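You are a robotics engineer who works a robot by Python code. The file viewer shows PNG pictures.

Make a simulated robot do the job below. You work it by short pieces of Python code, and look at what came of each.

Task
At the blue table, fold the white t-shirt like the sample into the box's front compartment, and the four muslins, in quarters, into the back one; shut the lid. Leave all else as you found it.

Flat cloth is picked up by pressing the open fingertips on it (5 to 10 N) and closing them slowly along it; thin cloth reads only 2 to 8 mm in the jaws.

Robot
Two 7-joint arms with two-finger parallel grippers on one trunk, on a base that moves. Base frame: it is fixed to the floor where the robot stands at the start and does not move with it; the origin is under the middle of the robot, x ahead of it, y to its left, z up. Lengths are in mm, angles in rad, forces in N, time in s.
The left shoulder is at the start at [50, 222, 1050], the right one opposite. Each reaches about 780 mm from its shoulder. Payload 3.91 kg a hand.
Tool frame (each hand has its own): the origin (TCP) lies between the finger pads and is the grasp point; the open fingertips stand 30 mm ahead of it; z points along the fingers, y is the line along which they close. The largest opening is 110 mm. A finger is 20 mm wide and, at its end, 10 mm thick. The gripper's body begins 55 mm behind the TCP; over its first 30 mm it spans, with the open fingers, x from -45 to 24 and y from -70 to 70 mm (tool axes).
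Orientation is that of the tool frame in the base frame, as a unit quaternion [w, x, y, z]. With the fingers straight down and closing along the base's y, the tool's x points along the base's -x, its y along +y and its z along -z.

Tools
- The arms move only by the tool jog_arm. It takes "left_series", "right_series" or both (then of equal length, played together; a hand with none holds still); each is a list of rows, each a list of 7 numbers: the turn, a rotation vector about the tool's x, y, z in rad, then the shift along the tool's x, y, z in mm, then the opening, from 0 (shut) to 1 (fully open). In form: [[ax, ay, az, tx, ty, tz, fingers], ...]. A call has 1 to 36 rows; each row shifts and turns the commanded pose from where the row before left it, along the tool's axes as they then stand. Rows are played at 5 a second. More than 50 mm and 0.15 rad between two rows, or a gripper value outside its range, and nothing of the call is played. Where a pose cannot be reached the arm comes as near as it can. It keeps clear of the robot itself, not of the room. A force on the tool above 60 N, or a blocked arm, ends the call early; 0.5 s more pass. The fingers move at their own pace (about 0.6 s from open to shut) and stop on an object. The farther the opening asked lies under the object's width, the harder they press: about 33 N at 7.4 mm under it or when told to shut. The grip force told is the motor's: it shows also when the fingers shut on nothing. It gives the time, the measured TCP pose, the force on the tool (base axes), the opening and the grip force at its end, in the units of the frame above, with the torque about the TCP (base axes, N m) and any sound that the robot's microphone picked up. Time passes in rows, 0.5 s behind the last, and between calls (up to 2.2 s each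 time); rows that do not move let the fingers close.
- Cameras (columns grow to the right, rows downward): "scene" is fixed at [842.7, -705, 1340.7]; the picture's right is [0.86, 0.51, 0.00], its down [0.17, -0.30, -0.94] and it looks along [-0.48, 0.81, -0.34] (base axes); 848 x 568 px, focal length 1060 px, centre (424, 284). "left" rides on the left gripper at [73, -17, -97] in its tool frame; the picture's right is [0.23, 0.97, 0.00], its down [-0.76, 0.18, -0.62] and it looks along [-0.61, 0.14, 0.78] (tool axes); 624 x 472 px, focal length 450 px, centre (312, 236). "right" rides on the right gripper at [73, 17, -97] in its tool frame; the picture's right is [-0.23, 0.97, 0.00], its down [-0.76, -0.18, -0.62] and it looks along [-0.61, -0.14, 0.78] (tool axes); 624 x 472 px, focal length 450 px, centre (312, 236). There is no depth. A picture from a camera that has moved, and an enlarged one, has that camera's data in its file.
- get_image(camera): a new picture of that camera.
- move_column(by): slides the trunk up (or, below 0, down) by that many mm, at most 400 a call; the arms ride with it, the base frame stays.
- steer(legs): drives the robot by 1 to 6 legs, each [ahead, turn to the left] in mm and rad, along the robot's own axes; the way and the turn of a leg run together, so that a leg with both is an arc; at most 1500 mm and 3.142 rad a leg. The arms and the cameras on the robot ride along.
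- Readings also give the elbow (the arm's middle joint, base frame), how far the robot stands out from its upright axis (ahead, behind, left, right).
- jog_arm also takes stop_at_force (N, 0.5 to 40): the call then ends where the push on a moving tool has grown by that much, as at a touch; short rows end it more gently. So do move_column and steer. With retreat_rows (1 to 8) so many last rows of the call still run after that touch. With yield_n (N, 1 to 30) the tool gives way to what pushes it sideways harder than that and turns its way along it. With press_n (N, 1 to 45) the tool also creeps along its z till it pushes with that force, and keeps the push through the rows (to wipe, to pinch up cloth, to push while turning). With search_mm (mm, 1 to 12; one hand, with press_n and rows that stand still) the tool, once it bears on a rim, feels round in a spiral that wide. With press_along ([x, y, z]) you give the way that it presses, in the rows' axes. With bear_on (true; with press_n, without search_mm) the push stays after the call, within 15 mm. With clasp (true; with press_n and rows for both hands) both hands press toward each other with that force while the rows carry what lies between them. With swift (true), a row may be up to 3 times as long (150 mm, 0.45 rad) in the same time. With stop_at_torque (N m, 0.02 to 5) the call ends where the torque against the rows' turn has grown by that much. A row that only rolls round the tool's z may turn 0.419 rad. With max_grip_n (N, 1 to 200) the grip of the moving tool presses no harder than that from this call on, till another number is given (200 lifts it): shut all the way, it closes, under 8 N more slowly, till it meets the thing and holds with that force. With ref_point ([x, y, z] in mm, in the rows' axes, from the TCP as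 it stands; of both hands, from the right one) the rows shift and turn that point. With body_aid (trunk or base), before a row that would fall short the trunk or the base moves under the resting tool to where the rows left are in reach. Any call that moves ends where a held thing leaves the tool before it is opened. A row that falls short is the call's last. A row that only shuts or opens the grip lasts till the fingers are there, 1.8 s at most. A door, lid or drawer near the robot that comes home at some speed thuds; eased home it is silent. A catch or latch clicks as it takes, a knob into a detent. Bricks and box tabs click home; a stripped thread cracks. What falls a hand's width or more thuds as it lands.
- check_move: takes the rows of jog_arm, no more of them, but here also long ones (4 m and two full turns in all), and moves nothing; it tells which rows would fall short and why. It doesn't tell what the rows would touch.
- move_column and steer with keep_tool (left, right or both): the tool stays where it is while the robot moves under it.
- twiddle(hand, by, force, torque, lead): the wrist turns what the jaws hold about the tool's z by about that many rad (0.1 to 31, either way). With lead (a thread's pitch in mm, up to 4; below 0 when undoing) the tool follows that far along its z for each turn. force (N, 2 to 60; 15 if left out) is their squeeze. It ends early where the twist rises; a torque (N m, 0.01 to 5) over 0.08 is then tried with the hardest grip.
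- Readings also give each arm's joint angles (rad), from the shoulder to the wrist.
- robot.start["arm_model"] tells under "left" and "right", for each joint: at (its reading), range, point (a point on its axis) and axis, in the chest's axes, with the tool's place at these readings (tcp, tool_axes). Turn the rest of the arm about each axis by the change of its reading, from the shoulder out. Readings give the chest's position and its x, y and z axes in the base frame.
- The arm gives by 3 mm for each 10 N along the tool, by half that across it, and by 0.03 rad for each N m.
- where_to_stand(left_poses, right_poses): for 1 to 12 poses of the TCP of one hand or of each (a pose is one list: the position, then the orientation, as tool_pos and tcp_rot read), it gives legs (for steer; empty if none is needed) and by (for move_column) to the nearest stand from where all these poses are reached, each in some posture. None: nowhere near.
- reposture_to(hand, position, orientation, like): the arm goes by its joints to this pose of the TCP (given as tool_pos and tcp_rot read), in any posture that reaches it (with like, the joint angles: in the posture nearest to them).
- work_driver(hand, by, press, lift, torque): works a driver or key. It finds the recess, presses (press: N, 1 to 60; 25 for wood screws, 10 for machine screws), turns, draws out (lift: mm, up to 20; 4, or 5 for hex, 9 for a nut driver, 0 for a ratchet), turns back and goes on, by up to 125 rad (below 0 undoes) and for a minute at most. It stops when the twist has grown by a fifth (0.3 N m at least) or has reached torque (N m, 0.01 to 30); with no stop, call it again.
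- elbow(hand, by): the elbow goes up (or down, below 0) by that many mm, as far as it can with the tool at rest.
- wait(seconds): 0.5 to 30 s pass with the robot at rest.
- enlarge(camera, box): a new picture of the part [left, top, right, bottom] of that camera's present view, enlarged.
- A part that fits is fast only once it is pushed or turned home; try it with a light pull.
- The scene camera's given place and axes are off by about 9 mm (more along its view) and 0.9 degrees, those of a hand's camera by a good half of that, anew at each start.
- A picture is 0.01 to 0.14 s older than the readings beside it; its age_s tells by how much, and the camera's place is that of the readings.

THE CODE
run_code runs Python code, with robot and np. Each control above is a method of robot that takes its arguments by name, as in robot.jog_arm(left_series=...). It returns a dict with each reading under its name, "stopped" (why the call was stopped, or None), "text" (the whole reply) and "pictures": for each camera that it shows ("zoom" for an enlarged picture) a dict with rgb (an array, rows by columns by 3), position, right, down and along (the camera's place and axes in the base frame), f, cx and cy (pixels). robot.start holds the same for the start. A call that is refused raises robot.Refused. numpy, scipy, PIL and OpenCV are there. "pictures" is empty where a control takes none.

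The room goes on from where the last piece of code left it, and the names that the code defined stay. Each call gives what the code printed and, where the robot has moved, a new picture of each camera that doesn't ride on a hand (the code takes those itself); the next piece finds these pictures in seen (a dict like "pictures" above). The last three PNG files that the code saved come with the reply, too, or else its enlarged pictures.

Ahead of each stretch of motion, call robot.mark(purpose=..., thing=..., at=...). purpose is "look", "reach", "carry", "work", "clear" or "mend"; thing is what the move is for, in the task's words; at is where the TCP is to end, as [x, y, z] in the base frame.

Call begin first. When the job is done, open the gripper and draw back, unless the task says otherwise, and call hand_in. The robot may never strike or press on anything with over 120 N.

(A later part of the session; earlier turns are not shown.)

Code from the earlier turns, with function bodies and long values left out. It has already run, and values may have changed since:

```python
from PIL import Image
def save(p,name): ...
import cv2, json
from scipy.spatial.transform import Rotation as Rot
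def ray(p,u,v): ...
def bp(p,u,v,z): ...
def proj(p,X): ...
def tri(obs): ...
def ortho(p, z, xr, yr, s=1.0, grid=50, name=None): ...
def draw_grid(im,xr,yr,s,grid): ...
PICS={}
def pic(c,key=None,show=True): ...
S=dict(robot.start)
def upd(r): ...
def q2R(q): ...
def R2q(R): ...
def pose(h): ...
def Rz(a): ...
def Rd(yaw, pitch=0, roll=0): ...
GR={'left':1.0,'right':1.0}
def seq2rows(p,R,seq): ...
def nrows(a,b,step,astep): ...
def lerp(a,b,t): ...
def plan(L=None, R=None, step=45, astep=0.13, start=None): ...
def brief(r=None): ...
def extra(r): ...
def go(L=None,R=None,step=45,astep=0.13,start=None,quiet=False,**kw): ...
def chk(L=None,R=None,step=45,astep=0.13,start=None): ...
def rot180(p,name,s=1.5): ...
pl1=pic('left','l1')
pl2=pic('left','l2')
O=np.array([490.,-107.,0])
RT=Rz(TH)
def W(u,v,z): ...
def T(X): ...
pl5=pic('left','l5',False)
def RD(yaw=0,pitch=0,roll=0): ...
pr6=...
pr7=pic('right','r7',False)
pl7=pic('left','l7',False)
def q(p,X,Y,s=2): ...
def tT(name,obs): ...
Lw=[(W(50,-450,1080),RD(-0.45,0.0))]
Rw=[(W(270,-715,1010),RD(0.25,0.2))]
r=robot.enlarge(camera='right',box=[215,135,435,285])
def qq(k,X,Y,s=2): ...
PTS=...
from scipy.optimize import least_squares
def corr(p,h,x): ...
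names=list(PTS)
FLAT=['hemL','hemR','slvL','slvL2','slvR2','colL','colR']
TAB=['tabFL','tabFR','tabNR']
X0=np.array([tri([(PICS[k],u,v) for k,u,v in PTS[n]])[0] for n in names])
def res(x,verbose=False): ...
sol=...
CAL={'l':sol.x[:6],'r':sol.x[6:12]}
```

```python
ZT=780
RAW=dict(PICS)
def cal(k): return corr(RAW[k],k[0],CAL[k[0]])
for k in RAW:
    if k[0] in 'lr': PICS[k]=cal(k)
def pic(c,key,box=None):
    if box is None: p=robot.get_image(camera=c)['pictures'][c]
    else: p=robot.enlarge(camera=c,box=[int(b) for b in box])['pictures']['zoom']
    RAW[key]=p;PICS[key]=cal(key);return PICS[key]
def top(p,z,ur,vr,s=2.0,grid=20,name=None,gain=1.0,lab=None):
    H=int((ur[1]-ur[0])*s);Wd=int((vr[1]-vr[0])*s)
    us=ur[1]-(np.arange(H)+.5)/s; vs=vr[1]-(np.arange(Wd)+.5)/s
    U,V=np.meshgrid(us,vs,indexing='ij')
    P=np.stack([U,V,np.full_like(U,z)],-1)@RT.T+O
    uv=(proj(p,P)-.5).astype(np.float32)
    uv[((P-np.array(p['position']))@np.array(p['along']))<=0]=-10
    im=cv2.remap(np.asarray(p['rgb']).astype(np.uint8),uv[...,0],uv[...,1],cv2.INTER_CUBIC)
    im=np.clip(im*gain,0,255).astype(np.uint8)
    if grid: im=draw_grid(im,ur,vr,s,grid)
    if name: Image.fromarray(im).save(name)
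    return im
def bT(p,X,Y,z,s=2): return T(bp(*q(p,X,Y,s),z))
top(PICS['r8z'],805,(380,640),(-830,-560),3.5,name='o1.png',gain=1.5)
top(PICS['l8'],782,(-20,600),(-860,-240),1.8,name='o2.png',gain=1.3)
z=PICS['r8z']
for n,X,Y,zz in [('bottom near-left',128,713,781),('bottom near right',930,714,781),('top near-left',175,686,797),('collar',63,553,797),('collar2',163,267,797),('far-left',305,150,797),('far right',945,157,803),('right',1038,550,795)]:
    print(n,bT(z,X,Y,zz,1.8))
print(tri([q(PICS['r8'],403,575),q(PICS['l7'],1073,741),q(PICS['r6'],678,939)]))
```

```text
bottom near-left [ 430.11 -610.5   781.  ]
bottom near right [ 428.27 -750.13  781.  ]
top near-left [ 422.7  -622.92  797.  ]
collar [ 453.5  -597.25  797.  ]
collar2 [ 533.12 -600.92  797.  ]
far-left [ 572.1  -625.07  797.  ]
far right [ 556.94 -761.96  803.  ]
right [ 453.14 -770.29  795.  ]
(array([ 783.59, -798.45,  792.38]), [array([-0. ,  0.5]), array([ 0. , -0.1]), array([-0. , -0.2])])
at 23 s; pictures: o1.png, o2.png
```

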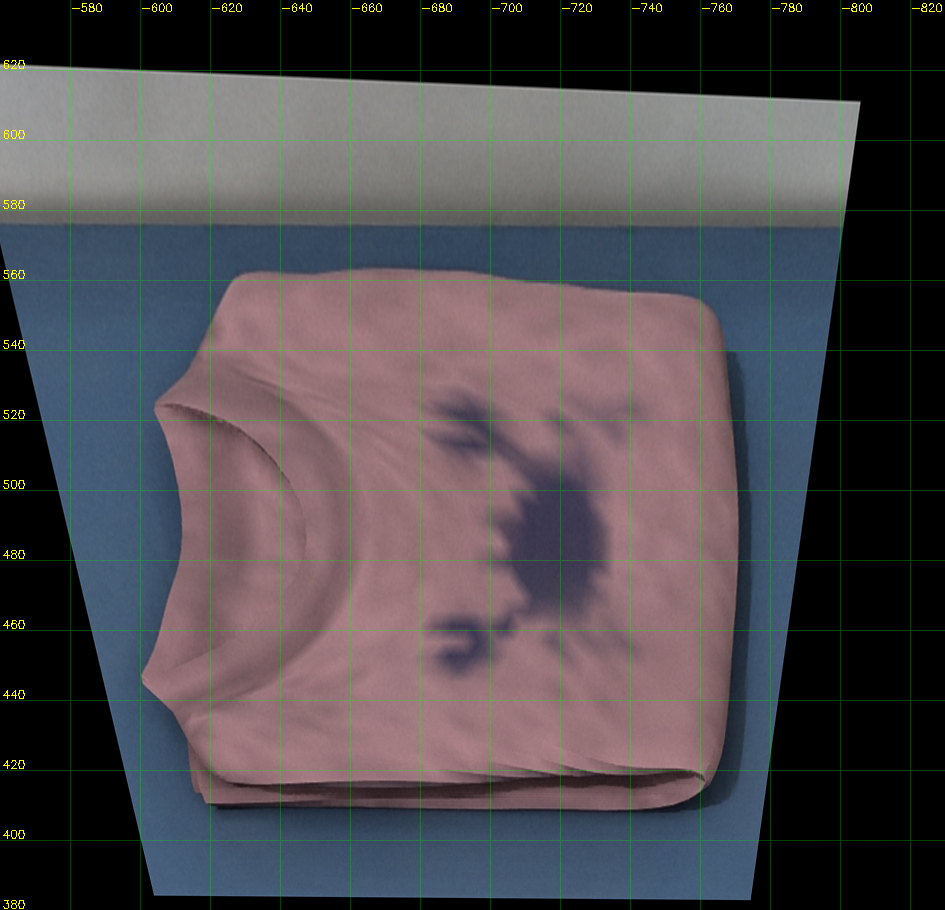

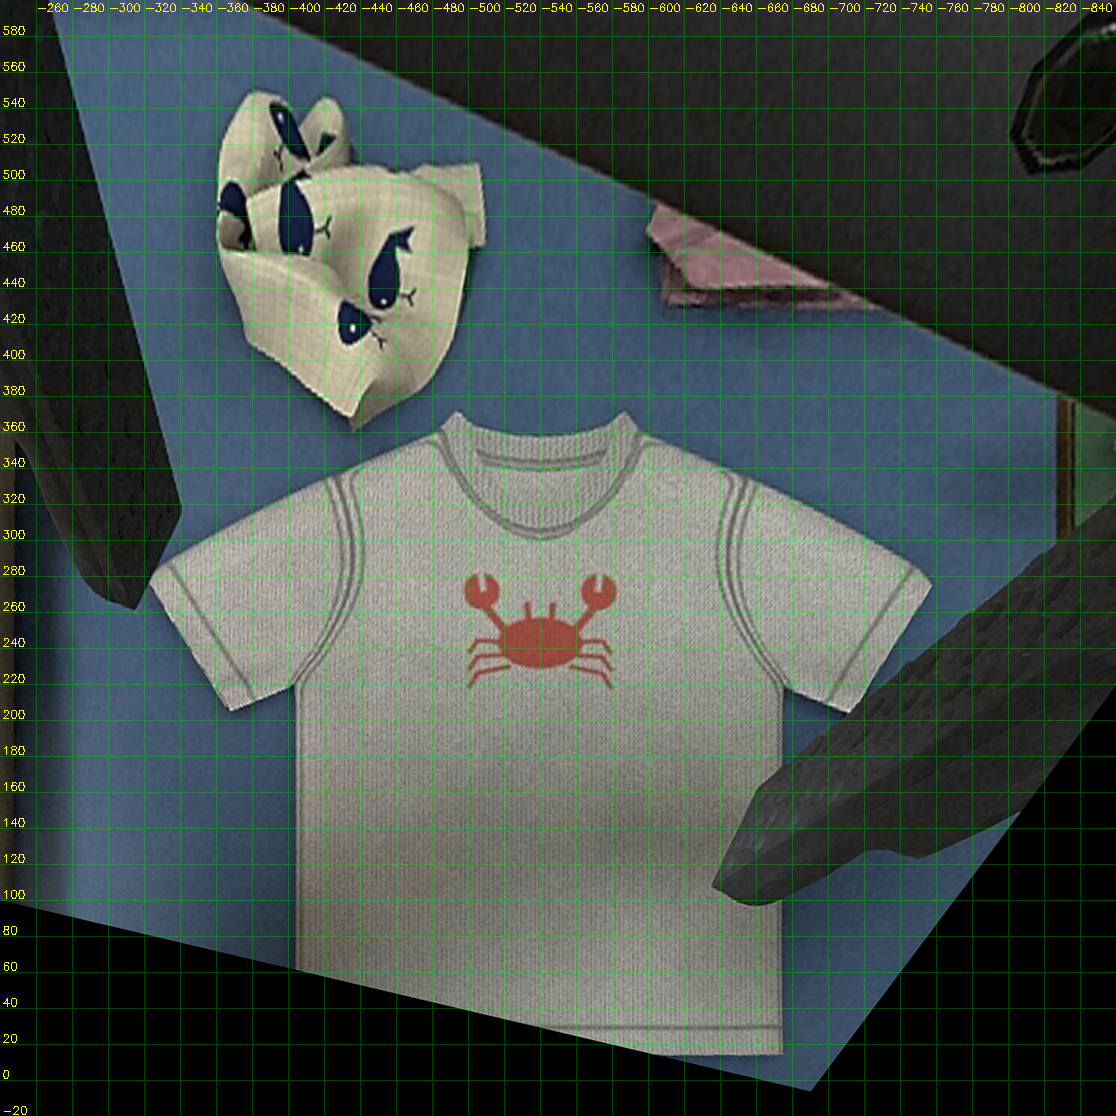

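```python
rot180(pic('right','r8c',[430,0,624,110]),'z1.png',1.8)
rot180(pic('left','l8h',[20,0,140,70]),'z2.png',1.5)
rot180(pic('left','l8m',[325,265,465,375]),'z3.png',1.8)
```

```text
at 23 s; pictures: z1.png, z2.png, z3.png
```

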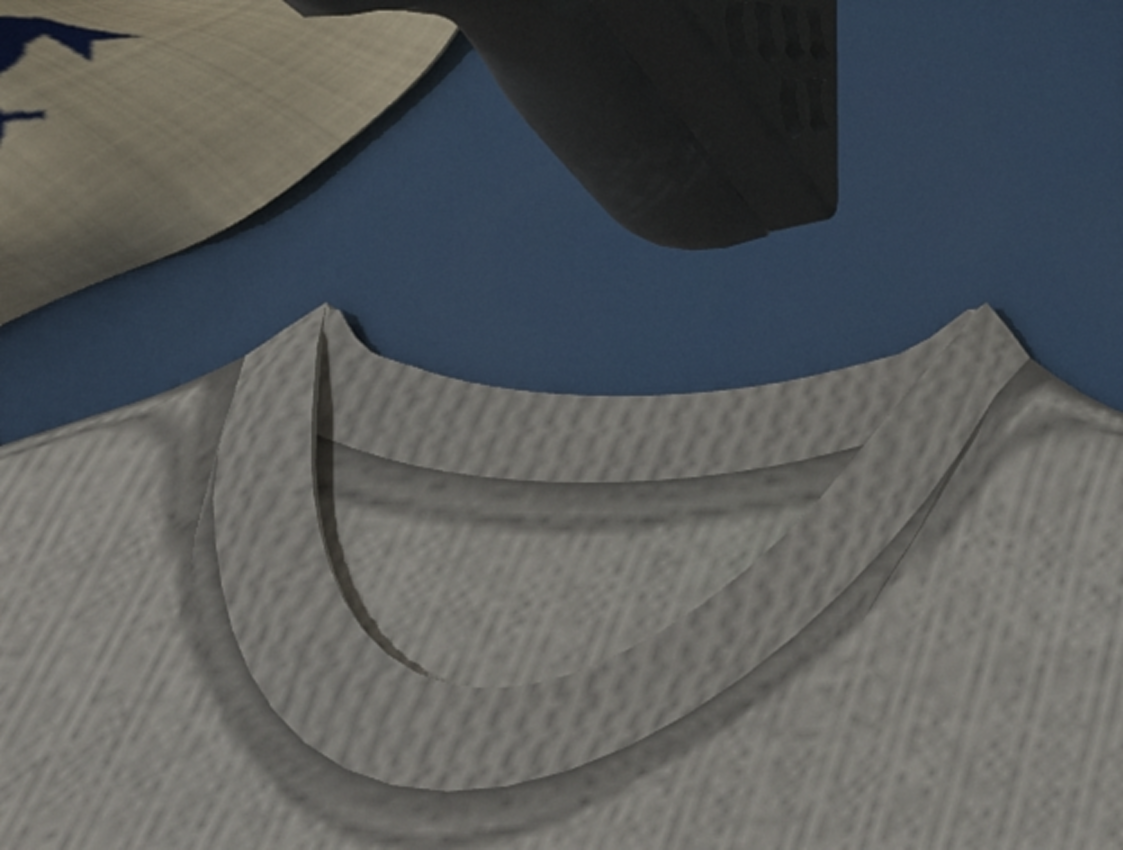

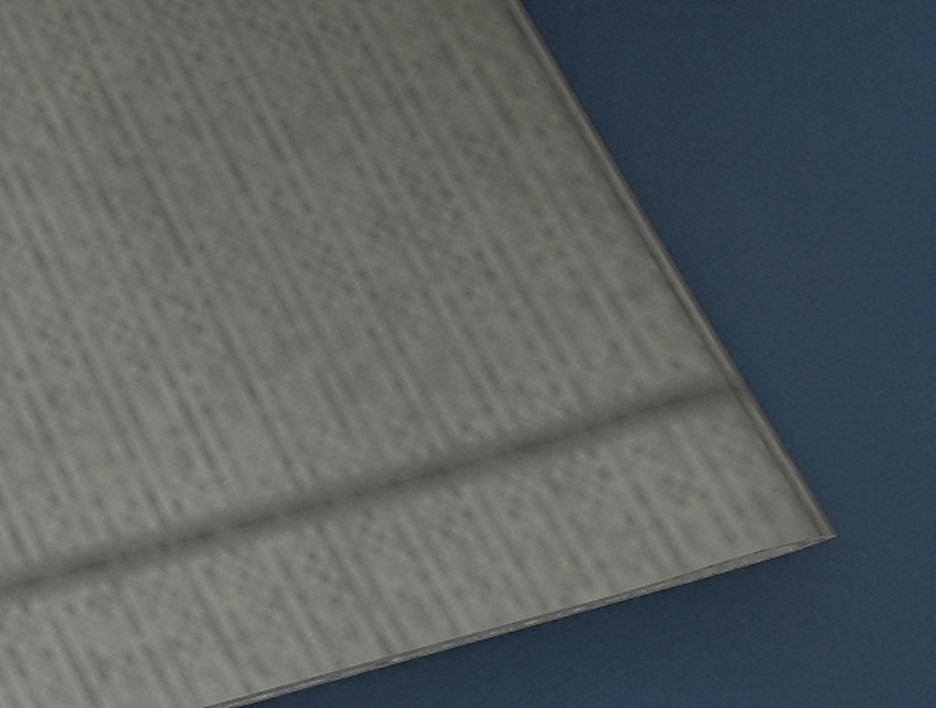

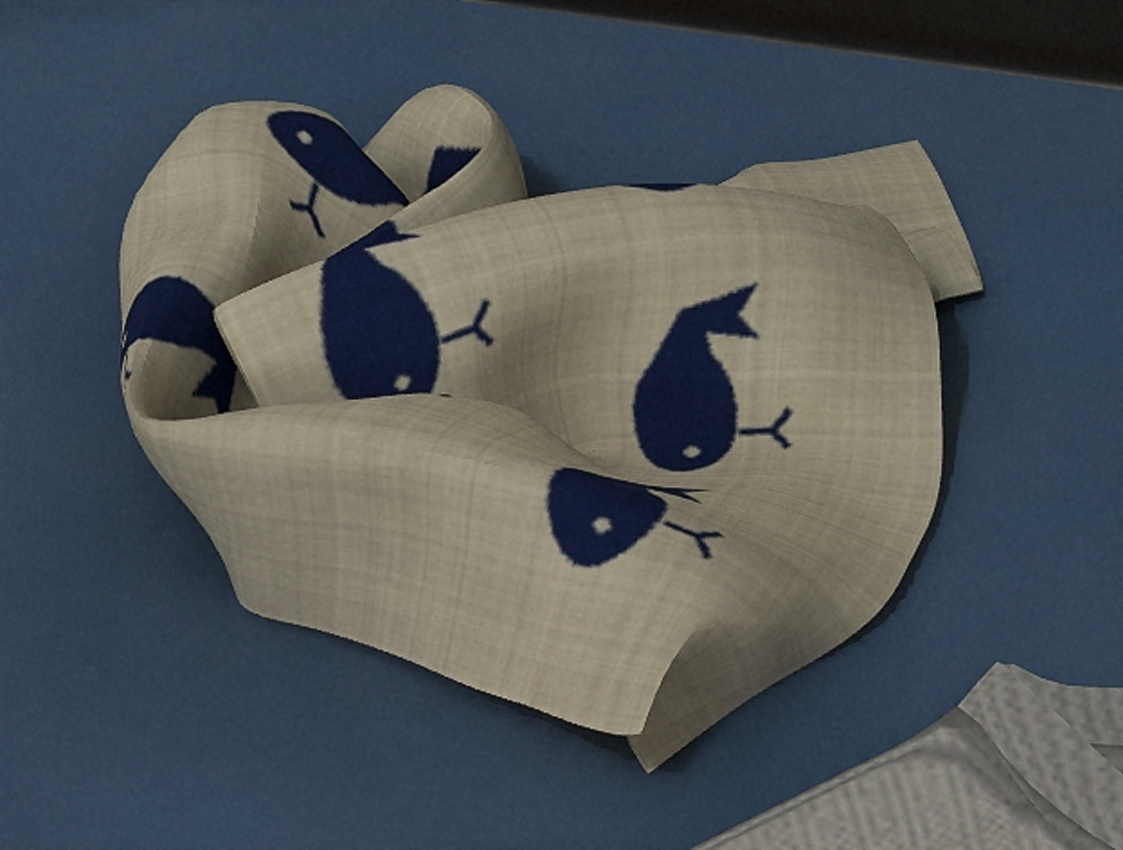

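```python
ZP=ZT+30
Lw=[(W(30,-615,880),RD(0),0.45),(W(30,-615,ZP+9),None,0.45)]
Rw=[(W(333,-615,880),RD(0),0.45),(W(333,-615,ZP+9),None,0.45)]
L2=Lw+[(W(22,-650,1130),),(W(18,-660,1080),),(W(18,-420,ZP+10),)]
R2=Rw+[(W(325,-650,1130),),(W(321,-660,1080),),(W(321,-420,ZP+10),)]
r=chk(L2,R2)
```

```text
25 left hand would fall short: row 12, 13, 14, 15, 16, 17 (row 12: joint 2 at its end (1 is at the shoulder); short by 45.0 mm and 0.0 rad; another posture of the arm reaches the last pose; with body_aid the robot looks for a place from which the rows are in reach)
right hand would fall short: row 4, 5, 6, 7, 8, 22, 23, 24, 25 (row 4: joint 1, 2 at its end (1 is at the shoulder); short by 10.0 mm and 0.017 rad; another posture of the arm reaches the last pose; with body_aid the robot looks for a place from which the rows are in reach)
at 23 s; pictures: scene
```

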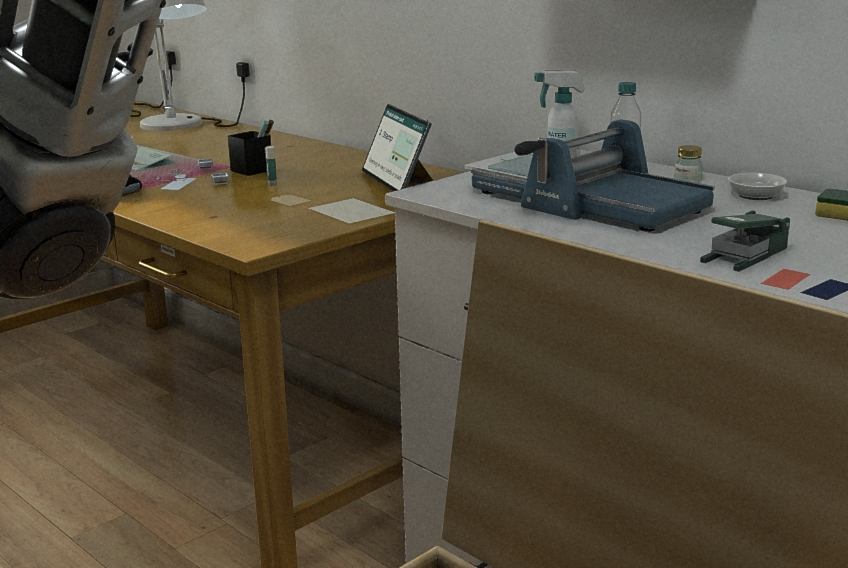

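```python
AM=robot.start['arm_model']
def rv2R(a,t):
    x,y,z=a;c,s=np.cos(t),np.sin(t);C=1-c
    return np.array([[c+x*x*C,x*y*C-z*s,x*z*C+y*s],[y*x*C+z*s,c+y*y*C,y*z*C-x*s],[z*x*C-y*s,z*y*C+x*s,c+z*z*C]])
for h in AM:
    m=AM[h];m['A']=np.array(m['axis'])/np.linalg.norm(m['axis'],axis=1)[:,None];m['P']=np.array(m['point']);m['lo'],m['hi']=np.array(m['range']).T
    u_,_,vt=np.linalg.svd(np.array(m['tool_axes']).T);m['R0']=u_@vt
def fk(h,qv):
    m=AM[h];R=np.eye(3);t=np.zeros(3);ps=[];ax=[]
    for i in range(7):
        ps.append(R@m['P'][i]+t);ax.append(R@m['A'][i])
        Ri=rv2R(m['A'][i],qv[i]-m['at'][i]);t=t+R@(m['P'][i]-Ri@m['P'][i]);R=R@Ri
    return R@np.array(m['tcp'])+t,R@m['R0'],np.array(ps),np.array(ax)
def chest(): return np.array(S['chest position']),np.array(S['chest axes']).T
def ik(h,p,R,q0,ch=None,it=60,ns=0.05):
    c,Rc=ch or chest();m=AM[h]
    pt=Rc.T@(np.array(p)-c);Rt=Rc.T@R;qv=np.array(q0,float);mid=(m['lo']+m['hi'])/2;hw=(m['hi']-m['lo'])/2
    for k in range(it):
        x,Rx,ps,ax=fk(h,qv)
        e=np.r_[(pt-x)/300,Rot.from_matrix(Rt@Rx.T).as_rotvec()]
        J=np.vstack([np.cross(ax,x-ps).T/300,ax.T])
        Ji=J.T@np.linalg.inv(J@J.T+1e-3*np.eye(6))
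        g=-((qv-mid)/hw)**5*(ns if k<it-10 else 0)
        dq=Ji@e+(np.eye(7)-Ji@J)@g
        dq*=min(1,.3/max(1e-9,np.abs(dq).max()))
        qv=np.clip(qv+dq,m['lo']+.02,m['hi']-.02)
    x,Rx,ps,ax=fk(h,qv)
    return qv,np.linalg.norm(pt-x),Rot.from_matrix(Rt@Rx.T).magnitude(),T(Rc@ps[3]+c)
c,Rc=chest();print(Rc)
for h in AM:
    x,Rx,ps,ax=fk(h,S[h+'_joint angles']);print(h,Rc@x+c,pose(h)[0],Rc@ps[3]+c)
rng=np.random.default_rng(0)
def sols(h,p,R,n=30,ch=None):
    out=[]
    for i in range(n):
        m=AM[h];qv,e,a,el=ik(h,p,R,rng.uniform(m['lo'],m['hi']),ch,it=120,ns=.3)
        if e<2 and a<.01 and not any(np.abs(qv-o[0]).max()<.4 for o in out): out.append((qv,el))
    for qv,el in out: print('  ',qv,'elbow',el.round(0))
    return out
print('right');sols('right',W(333,-615,ZP),RD(0));print('right');sols('right',W(321,-420,ZP),RD(0));print('right high');sols('right',W(325,-650,1130),RD(0))
print('left');sols('left',W(30,-615,ZP),RD(0));print('left high');sols('left',W(22,-650,1130),RD(0))
```

```text
[[ 0.97  0.24  0.  ]
 [-0.24  0.97  0.  ]
 [ 0.   -0.    1.  ]]
left [ 424.87 -554.59 1080.35] [ 425.  -554.6 1080.1] [ 436.81 -295.63 1398.22]
right [ 571.6  -867.76 1009.27] [ 571.6 -867.5 1009.4] [ 271.1  -946.88 1283.27]
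right
   [ 1.33  0.46 -1.68  1.09 -1.67  1.29 -2.48] elbow [ 103. -769. 1083.]
   [ 1.    0.39 -1.01  1.09  0.97 -1.58  0.56] elbow [  79. -753. 1008.]
   [ 1.22  0.46 -1.45  1.09  1.31 -1.39  0.64] elbow [  96. -769. 1057.]
right
   [ 1.23 -0.07 -1.46  0.73  1.25 -1.41  0.82] elbow [ 114. -614. 1054.]
   [ 1.31 -0.07 -1.68  0.73 -1.68  1.32 -2.3 ] elbow [ 120. -614. 1073.]
right high
   [ 1.99  0.54 -1.73  1.11  1.87 -1.78  0.59] elbow [  81. -790. 1255.]
   [ 2.    0.53 -1.76  1.11 -1.25  1.76 -2.56] elbow [  80. -789. 1259.]
left
   [ 1.06 -0.34 -1.69  1.4   1.09 -1.55  1.77] elbow [  70. -330. 1015.]
   [ 1.19 -0.36 -1.8   1.4  -1.91  1.44 -1.32] elbow [  82. -335. 1045.]
left high
at 23 s; pictures: none, as the robot has not moved
```

```python
pR=W(325,-480,960);pL=W(40,-455,960)
qR,e,a,el=ik('right',pR,RD(0),[1.5,0.1,-1.6,1.0,1.4,-1.5,0.8],it=100,ns=.2);print(qR,e,a,el)
qL,e,a,el=ik('left',pL,RD(0),[1.3,0.2,-1.7,1.9,1.4,-1.5,1.4],it=100,ns=.2);print(qL,e,a,el)
c,Rc=chest()
for h,q1 in(('right',qR),('left',qL)):
    q0=np.array(S[h+'_joint angles'])
    for t in np.linspace(0,1,7):
        x,Rx,ps,ax=fk(h,q0+(q1-q0)*t);print(h,T(Rc@x+c).round(0),(RT.T@Rc@Rx[:,2]).round(2),'elb',T(Rc@ps[3]+c).round(0))
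```

```text
[ 1.59  0.2  -1.61  1.1   1.61 -1.55  0.9 ] 1.9907880820997406e-13 4.396595689196065e-16 [ 131.25 -694.03 1155.73]
[ 1.77  0.15 -1.72  2.13  1.68 -1.37  1.94] 2.206117911819664e-13 4.970811737031253e-16 [ 122.99 -183.99 1204.68]
right [ 270. -716. 1009.] [ 0.19  0.05 -0.98] elb [  -1. -868. 1283.]
right [ 237. -894. 1026.] [ 0.27  0.02 -0.96] elb [ -98. -930. 1250.]
right [ 193. -947.  950.] [ 0.26  0.2  -0.95] elb [-142. -954. 1158.]
right [ 212. -868.  861.] [ 0.17  0.45 -0.88] elb [-107. -937. 1063.]
right [ 266. -715.  840.] [-0.01  0.57 -0.82] elb [ -14. -880. 1022.]
right [ 303. -568.  883.] [-0.15  0.41 -0.9 ] elb [  84. -795. 1059.]
right [ 325. -480.  960.] [-0.  0. -1.] elb [ 131. -694. 1156.]
left [  49. -450. 1080.] [ 0. -0. -1.] elb [  -4. -196. 1398.]
left [  -4. -539. 1087.] [-0.3  -0.46 -0.84] elb [  27. -194. 1374.]
left [   1. -605. 1121.] [-0.27 -0.79 -0.54] elb [  55. -192. 1346.]
left [  52. -628. 1125.] [ 0.   -0.91 -0.41] elb [  79. -190. 1314.]
left [  99. -604. 1077.] [ 0.26 -0.78 -0.57] elb [  99. -188. 1280.]
left [  95. -541. 1004.] [ 0.27 -0.45 -0.85] elb [ 113. -186. 1243.]
left [  40. -455.  960.] [-0.  0. -1.] elb [ 123. -184. 1205.]
at 23 s; pictures: none, as the robot has not moved
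```

```python
pR=W(300,-520,1020);pL=W(40,-450,1000)
qR,e,a,el=ik('right',pR,RD(0),[1.6,0.2,-1.6,1.1,1.6,-1.55,0.9],it=100,ns=.1)
qL,e,a,el=ik('left',pL,RD(0),[1.7,0.15,-1.7,2.1,1.6,-1.4,1.9],it=100,ns=.1)
robot.mark(purpose='reach',thing='white t-shirt',at=list(W(333,-465,ZP)))
try:
    r=upd(robot.reposture_to(hand='left',position=[float(x) for x in pL],orientation=R2q(RD(0)),like=[float(x) for x in qL]));extra(r)
    r=upd(robot.reposture_to(hand='right',position=[float(x) for x in pR],orientation=R2q(RD(0)),like=[float(x) for x in qR]));extra(r)
except robot.Refused as e: print('refused',e)
brief();print(S['left_joint angles'],S['right_joint angles'])
```

```text
left [ 415.7 -553.1  999.8] z [ 0. -0. -1.] y [ 0.25  0.97 -0.  ] F [-1.6, -0.1, -0.8] open 110.0 gf 0.1 elb [558.0, -305.0, 1233.0]
right [ 649.6 -686.5 1019.9] z [-0.  0. -1.] y [0.25 0.97 0.  ] F [-0.2, -2.4, 1.1] open 110.0 gf 0.1 elb [417.0, -856.0, 1191.0]
t 33.5 base [173.8, -478.1, -0.244] chest [170.7, -474.1, 1150.7] stopped None
[1.859, 0.185, -1.648, 2.131, 1.798, -1.401, 1.902] [1.716, 0.37, -1.6, 1.312, 1.696, -1.628, 0.955]
at 34 s; pictures: scene
```

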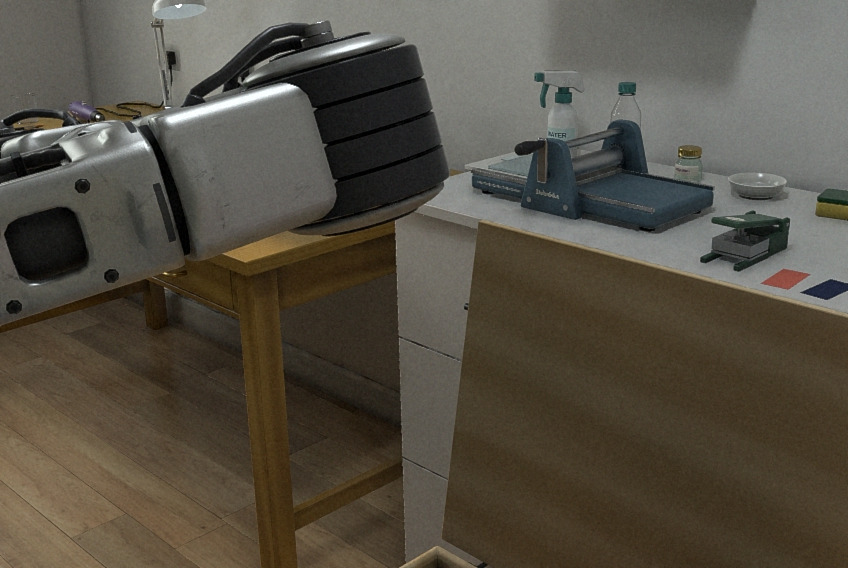

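```python
rot180(pic('right','r9'),'r9.png',2);pic('left','l9')
_cm=robot.check_move
def chk(L=None,R=None,step=45,astep=0.13,start=None):
    for f in (1,2,3,5):
        rows,seq=plan(L,R,[s*f for s in step] if isinstance(step,list) else step*f,astep*f,start)
        n=len(next(iter(rows.values())))
        if n<=36: break
    r=robot.check_move(**rows);t=r['text'];print('chk',n,t)
    if 'every row' not in t:
        for h in seq: print(h,[(i+1,tuple(T(s[0]).round(0))) for i,s in enumerate(seq[h])])
    return 'every row' in t
Lw=[(W(30,-465,880),RD(0),0.45),(W(30,-465,ZP+9),None,0.45)]
Rw=[(W(331,-465,880),RD(0),0.45),(W(331,-465,ZP+9),None,0.45)]
L2=Lw+[(W(30,-450,1000),RD(0,0,0)),(W(30,-340,1110),RD(0,0,0.0)),(W(30,-620,ZP+8),RD(0,-0.1,0.0))]
R2=Rw+[(W(331,-450,1000),RD(0,0,0.2)),(W(331,-340,1110),RD(0,0.1,0.45)),(W(331,-620,ZP+8),RD(0,0,0.3))]
chk(L2,R2)
```

```text
chk 24 every row is in reach
at 34 s; pictures: scene, r9.png
```

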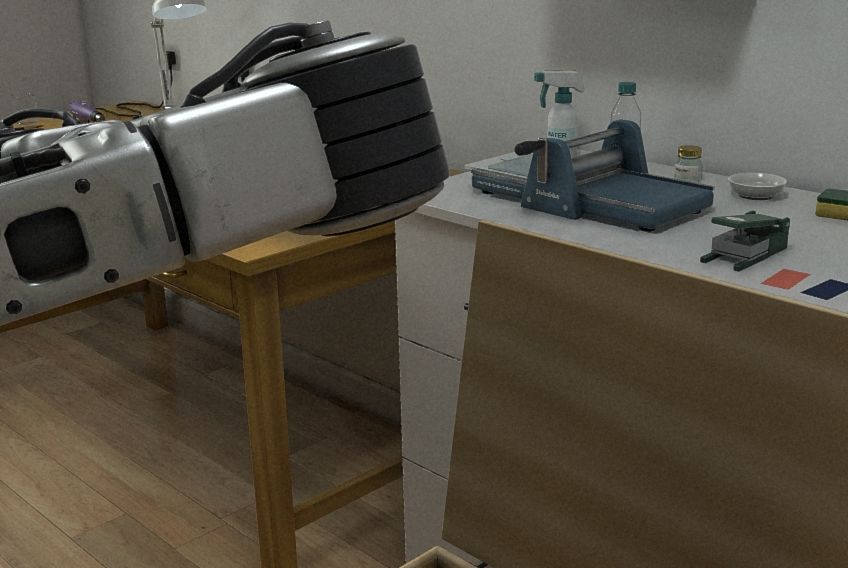

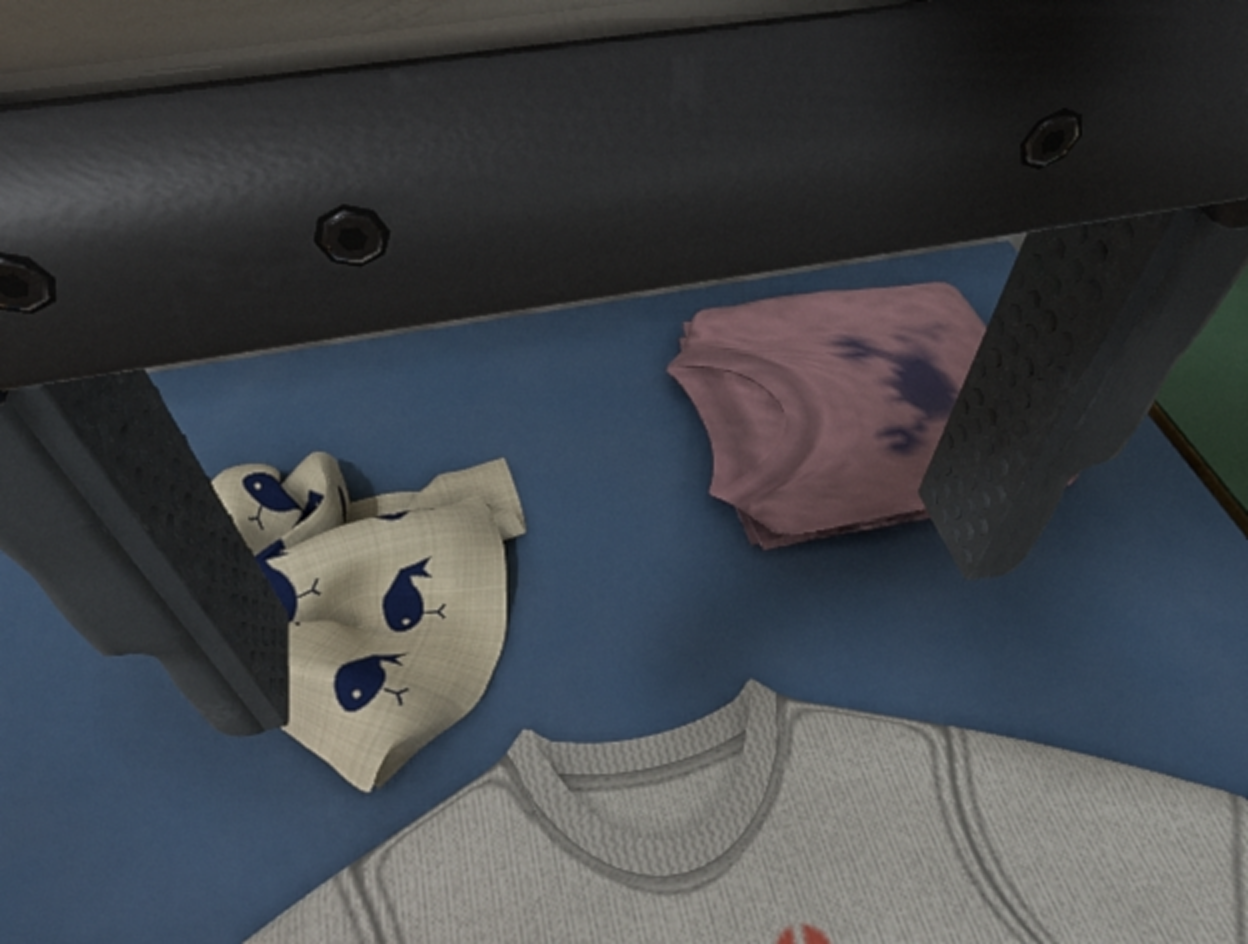

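```python
def TT():
    for h in('left','right'):
        p,R=pose(h);print(h,'T',T(p).round(1),'tip',T(p+30*R[:,2]).round(1),'F',(np.array(S[h+'_contact_force'])@RT).round(1),'open',S[h+'_opening'],'gf',S[h+'_finger_force'],'elb',T(S[h+'_elbow']).round(0))
    print('t',S['t'],'chest z',S['chest position'][2],'stopped',S.get('stopped'))
brief=lambda r=None:TT()
def still(hs,gs,**kw):
    rows={h+'_series':[[0,0,0,0,0,0,float(g[h] if isinstance(g,dict) else g)] for g in gs] for h in hs}
    r=upd(robot.jog_arm(**rows,**kw));extra(r)
    for h in hs: GR[h]=rows[h+'_series'][-1][6]
    TT();return r
def extra(r):
    for l in r['text'].split('\n'):
        if l and not l.startswith(('t:','left_','right_','trunk travel','robot x','stands out','chest')) and 'joints allow' not in l: print('  >',l)
B=('left','right')
robot.mark(purpose='reach',thing='white t-shirt',at=list(W(331,-465,ZP)))
go(Lw,Rw,step=[45,25])
still(B,[0.45]*6,press_n=7)
rot180(pic('right','r10'),'r10.png',1.5);rot180(pic('left','l10'),'l10.png',1.5)
```

```text
left T [  29.3 -464.6  819. ] tip [  29.3 -464.6  789. ] F [0.9 0.2 0.2] open 49.7 gf 0.1 elb [ 129. -222. 1130.]
right T [ 331.6 -464.5  818.8] tip [ 331.6 -464.6  788.8] F [ 1.3 -0.1  1.2] open 49.7 gf 0.1 elb [ 127. -652. 1086.]
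t 35.4 chest z 1151.0 stopped None
left T [  28.8 -464.3  812.7] tip [  28.8 -464.3  782.7] F [-1.   1.8  4.8] open 49.7 gf 0.0 elb [ 128. -223. 1125.]
right T [ 331.5 -464.3  812.1] tip [ 331.6 -464.5  782.1] F [ 1.  -1.8  6. ] open 49.7 gf 0.0 elb [ 125. -649. 1082.]
t 36.7 chest z 1151.2 stopped None
at 37 s; pictures: scene, r10.png, l10.png
```

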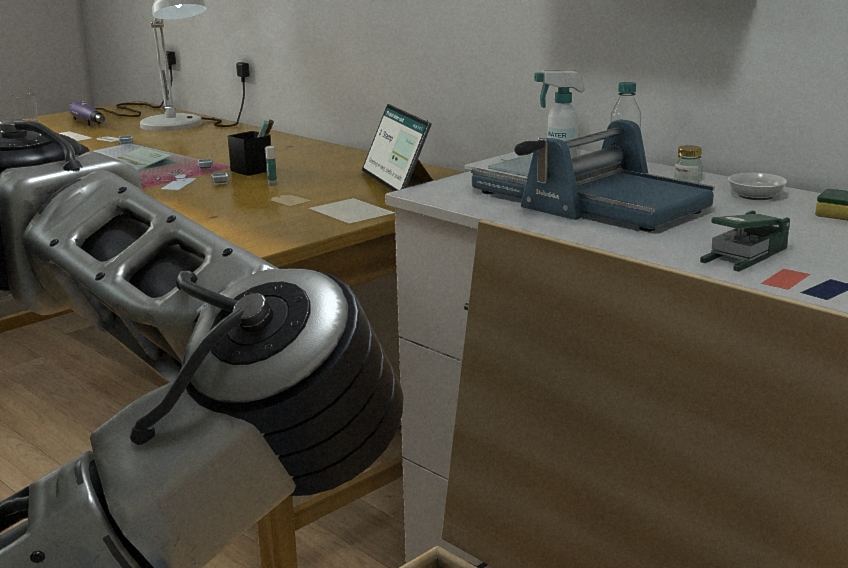

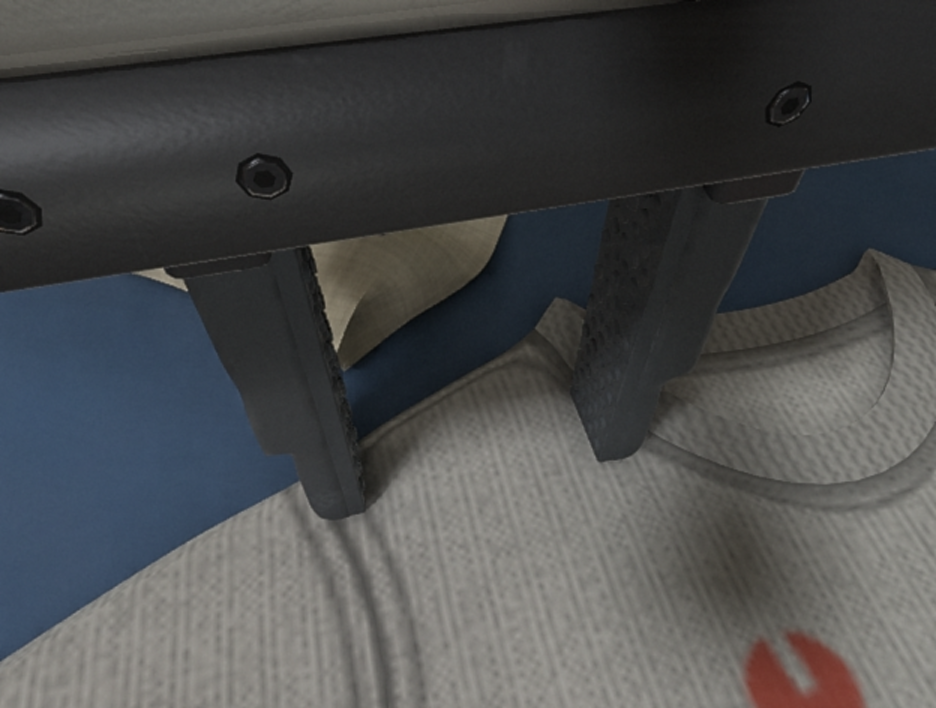

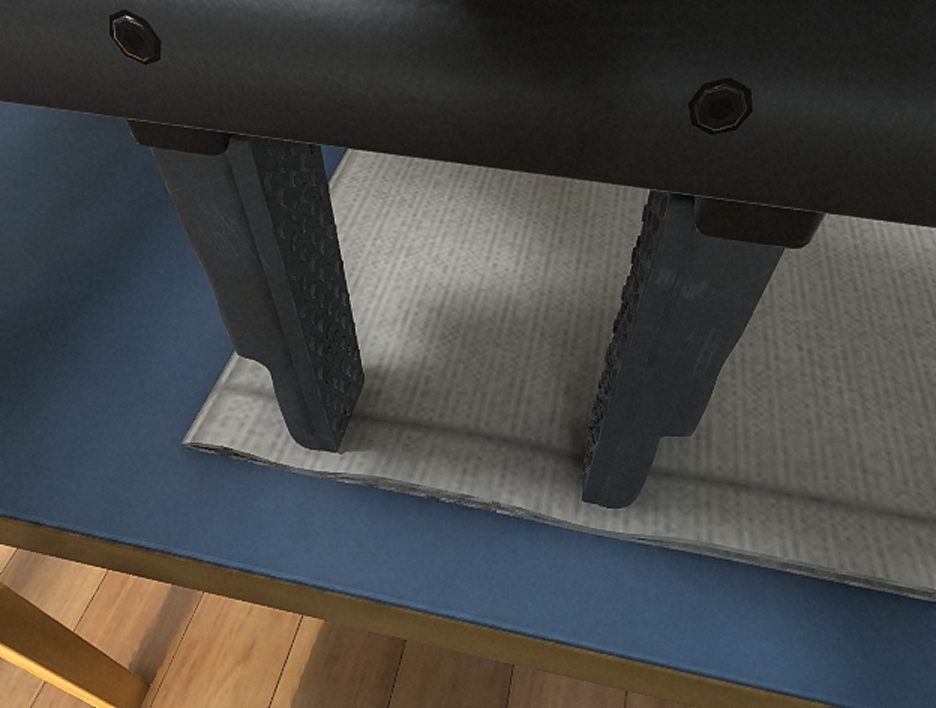

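```python
robot.mark(purpose='work',thing='white t-shirt',at=list(W(331,-465,ZP)))
still(B,[0.45,0.45,0.39,0.33,0.27,0.21,0.15,0.08,0,0,0],press_n=7)
rot180(pic('right','r11'),'r11.png',1.5);rot180(pic('left','l11'),'l11.png',1.5)
```

```text
left T [  29.5 -464.6  812.7] tip [  29.5 -464.8  782.7] F [ 0.7 -1.2  7. ] open 4.0 gf 25.2 elb [ 128. -221. 1124.]
right T [ 331.3 -464.   812.1] tip [ 331.5 -464.1  782.1] F [ 1.2 -0.4  7. ] open 3.8 gf 28.7 elb [ 125. -650. 1081.]
t 40.5 chest z 1151.0 stopped None
at 41 s; pictures: scene, r11.png, l11.png
```

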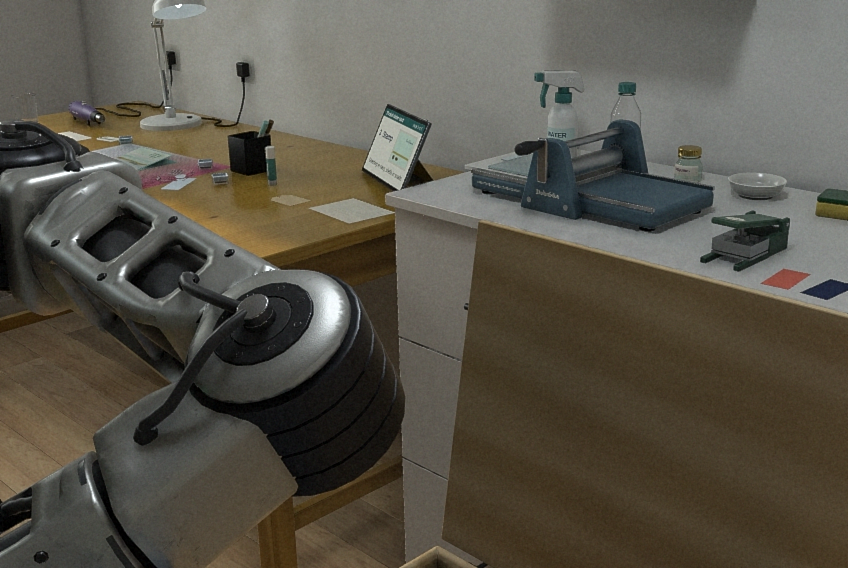

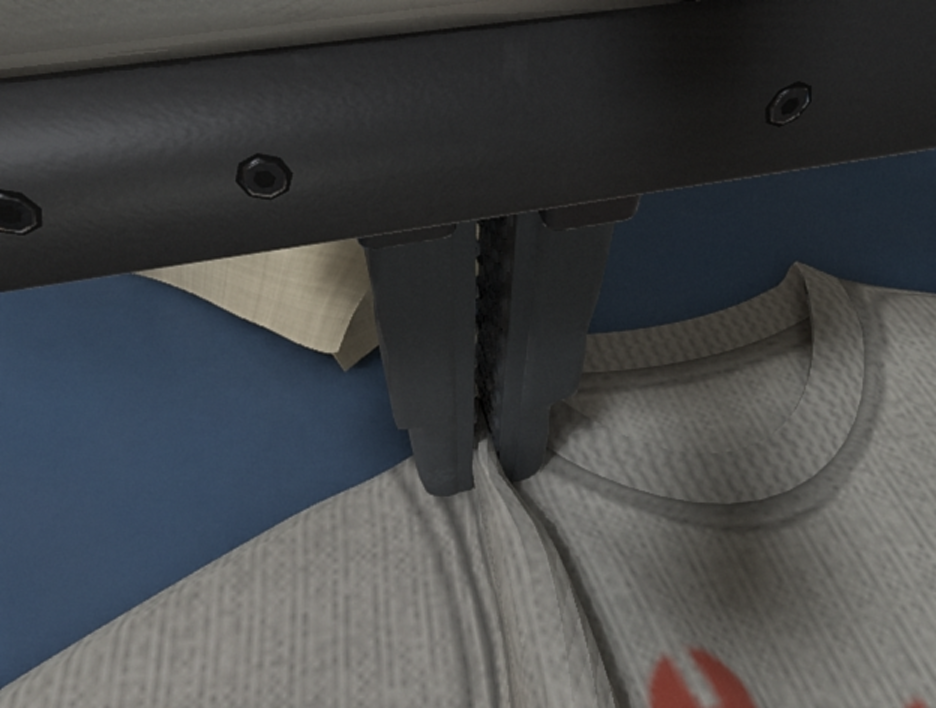

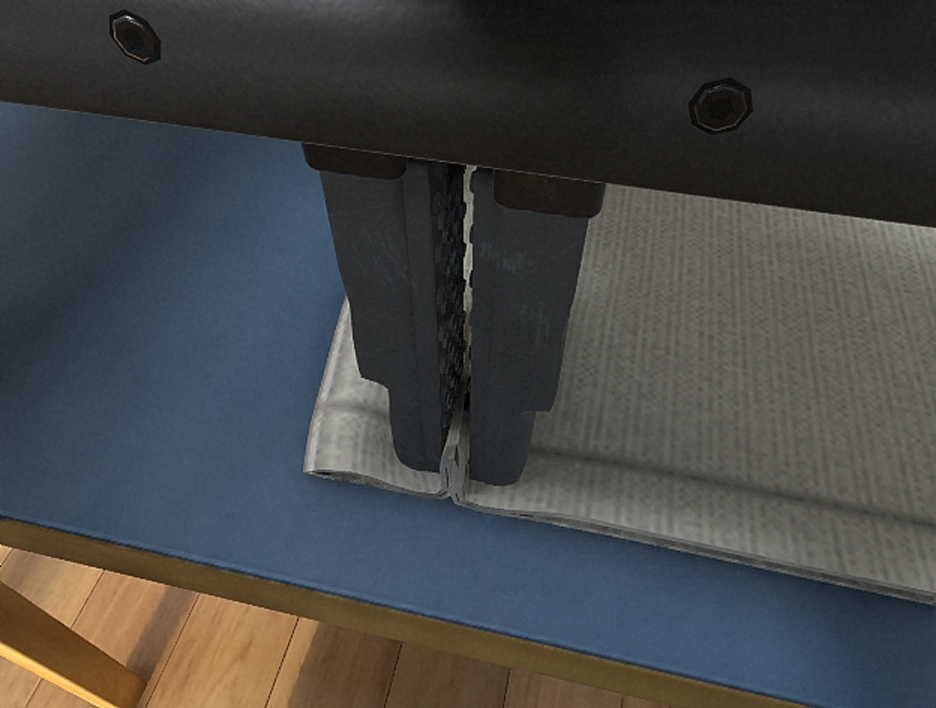

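```python
robot.mark(purpose='work',thing='white t-shirt',at=list(W(332,-345,1105)))
go([(W(29,-462,860),RD(0)),(W(29,-440,990),),(W(29,-380,1080),),(W(29,-345,1105),)],
   [(W(332,-462,860),RD(0)),(W(332,-440,990),RD(0,0,0.15)),(W(332,-380,1080),RD(0,0.03,0.35)),(W(332,-355,1105),RD(0,0.05,0.45))],step=[25,30,30,20])
rot180(pic('right','r12'),'r12.png',1.5);rot180(pic('left','l12'),'l12.png',1.5)
```

```text
left T [  29.8 -346.4 1103.3] tip [  29.8 -346.1 1073.3] F [ 0.8 -0.8 -0.5] open 3.9 gf 25.2 elb [  61.  -63. 1266.]
right T [ 333.7 -356.1 1103. ] tip [ 335.2 -343.  1076. ] F [0.5 0.1 1.4] open 3.6 gf 28.5 elb [ 129. -637. 1197.]
t 43.8 chest z 1149.2 stopped None
at 46 s; pictures: scene, r12.png, l12.png
```

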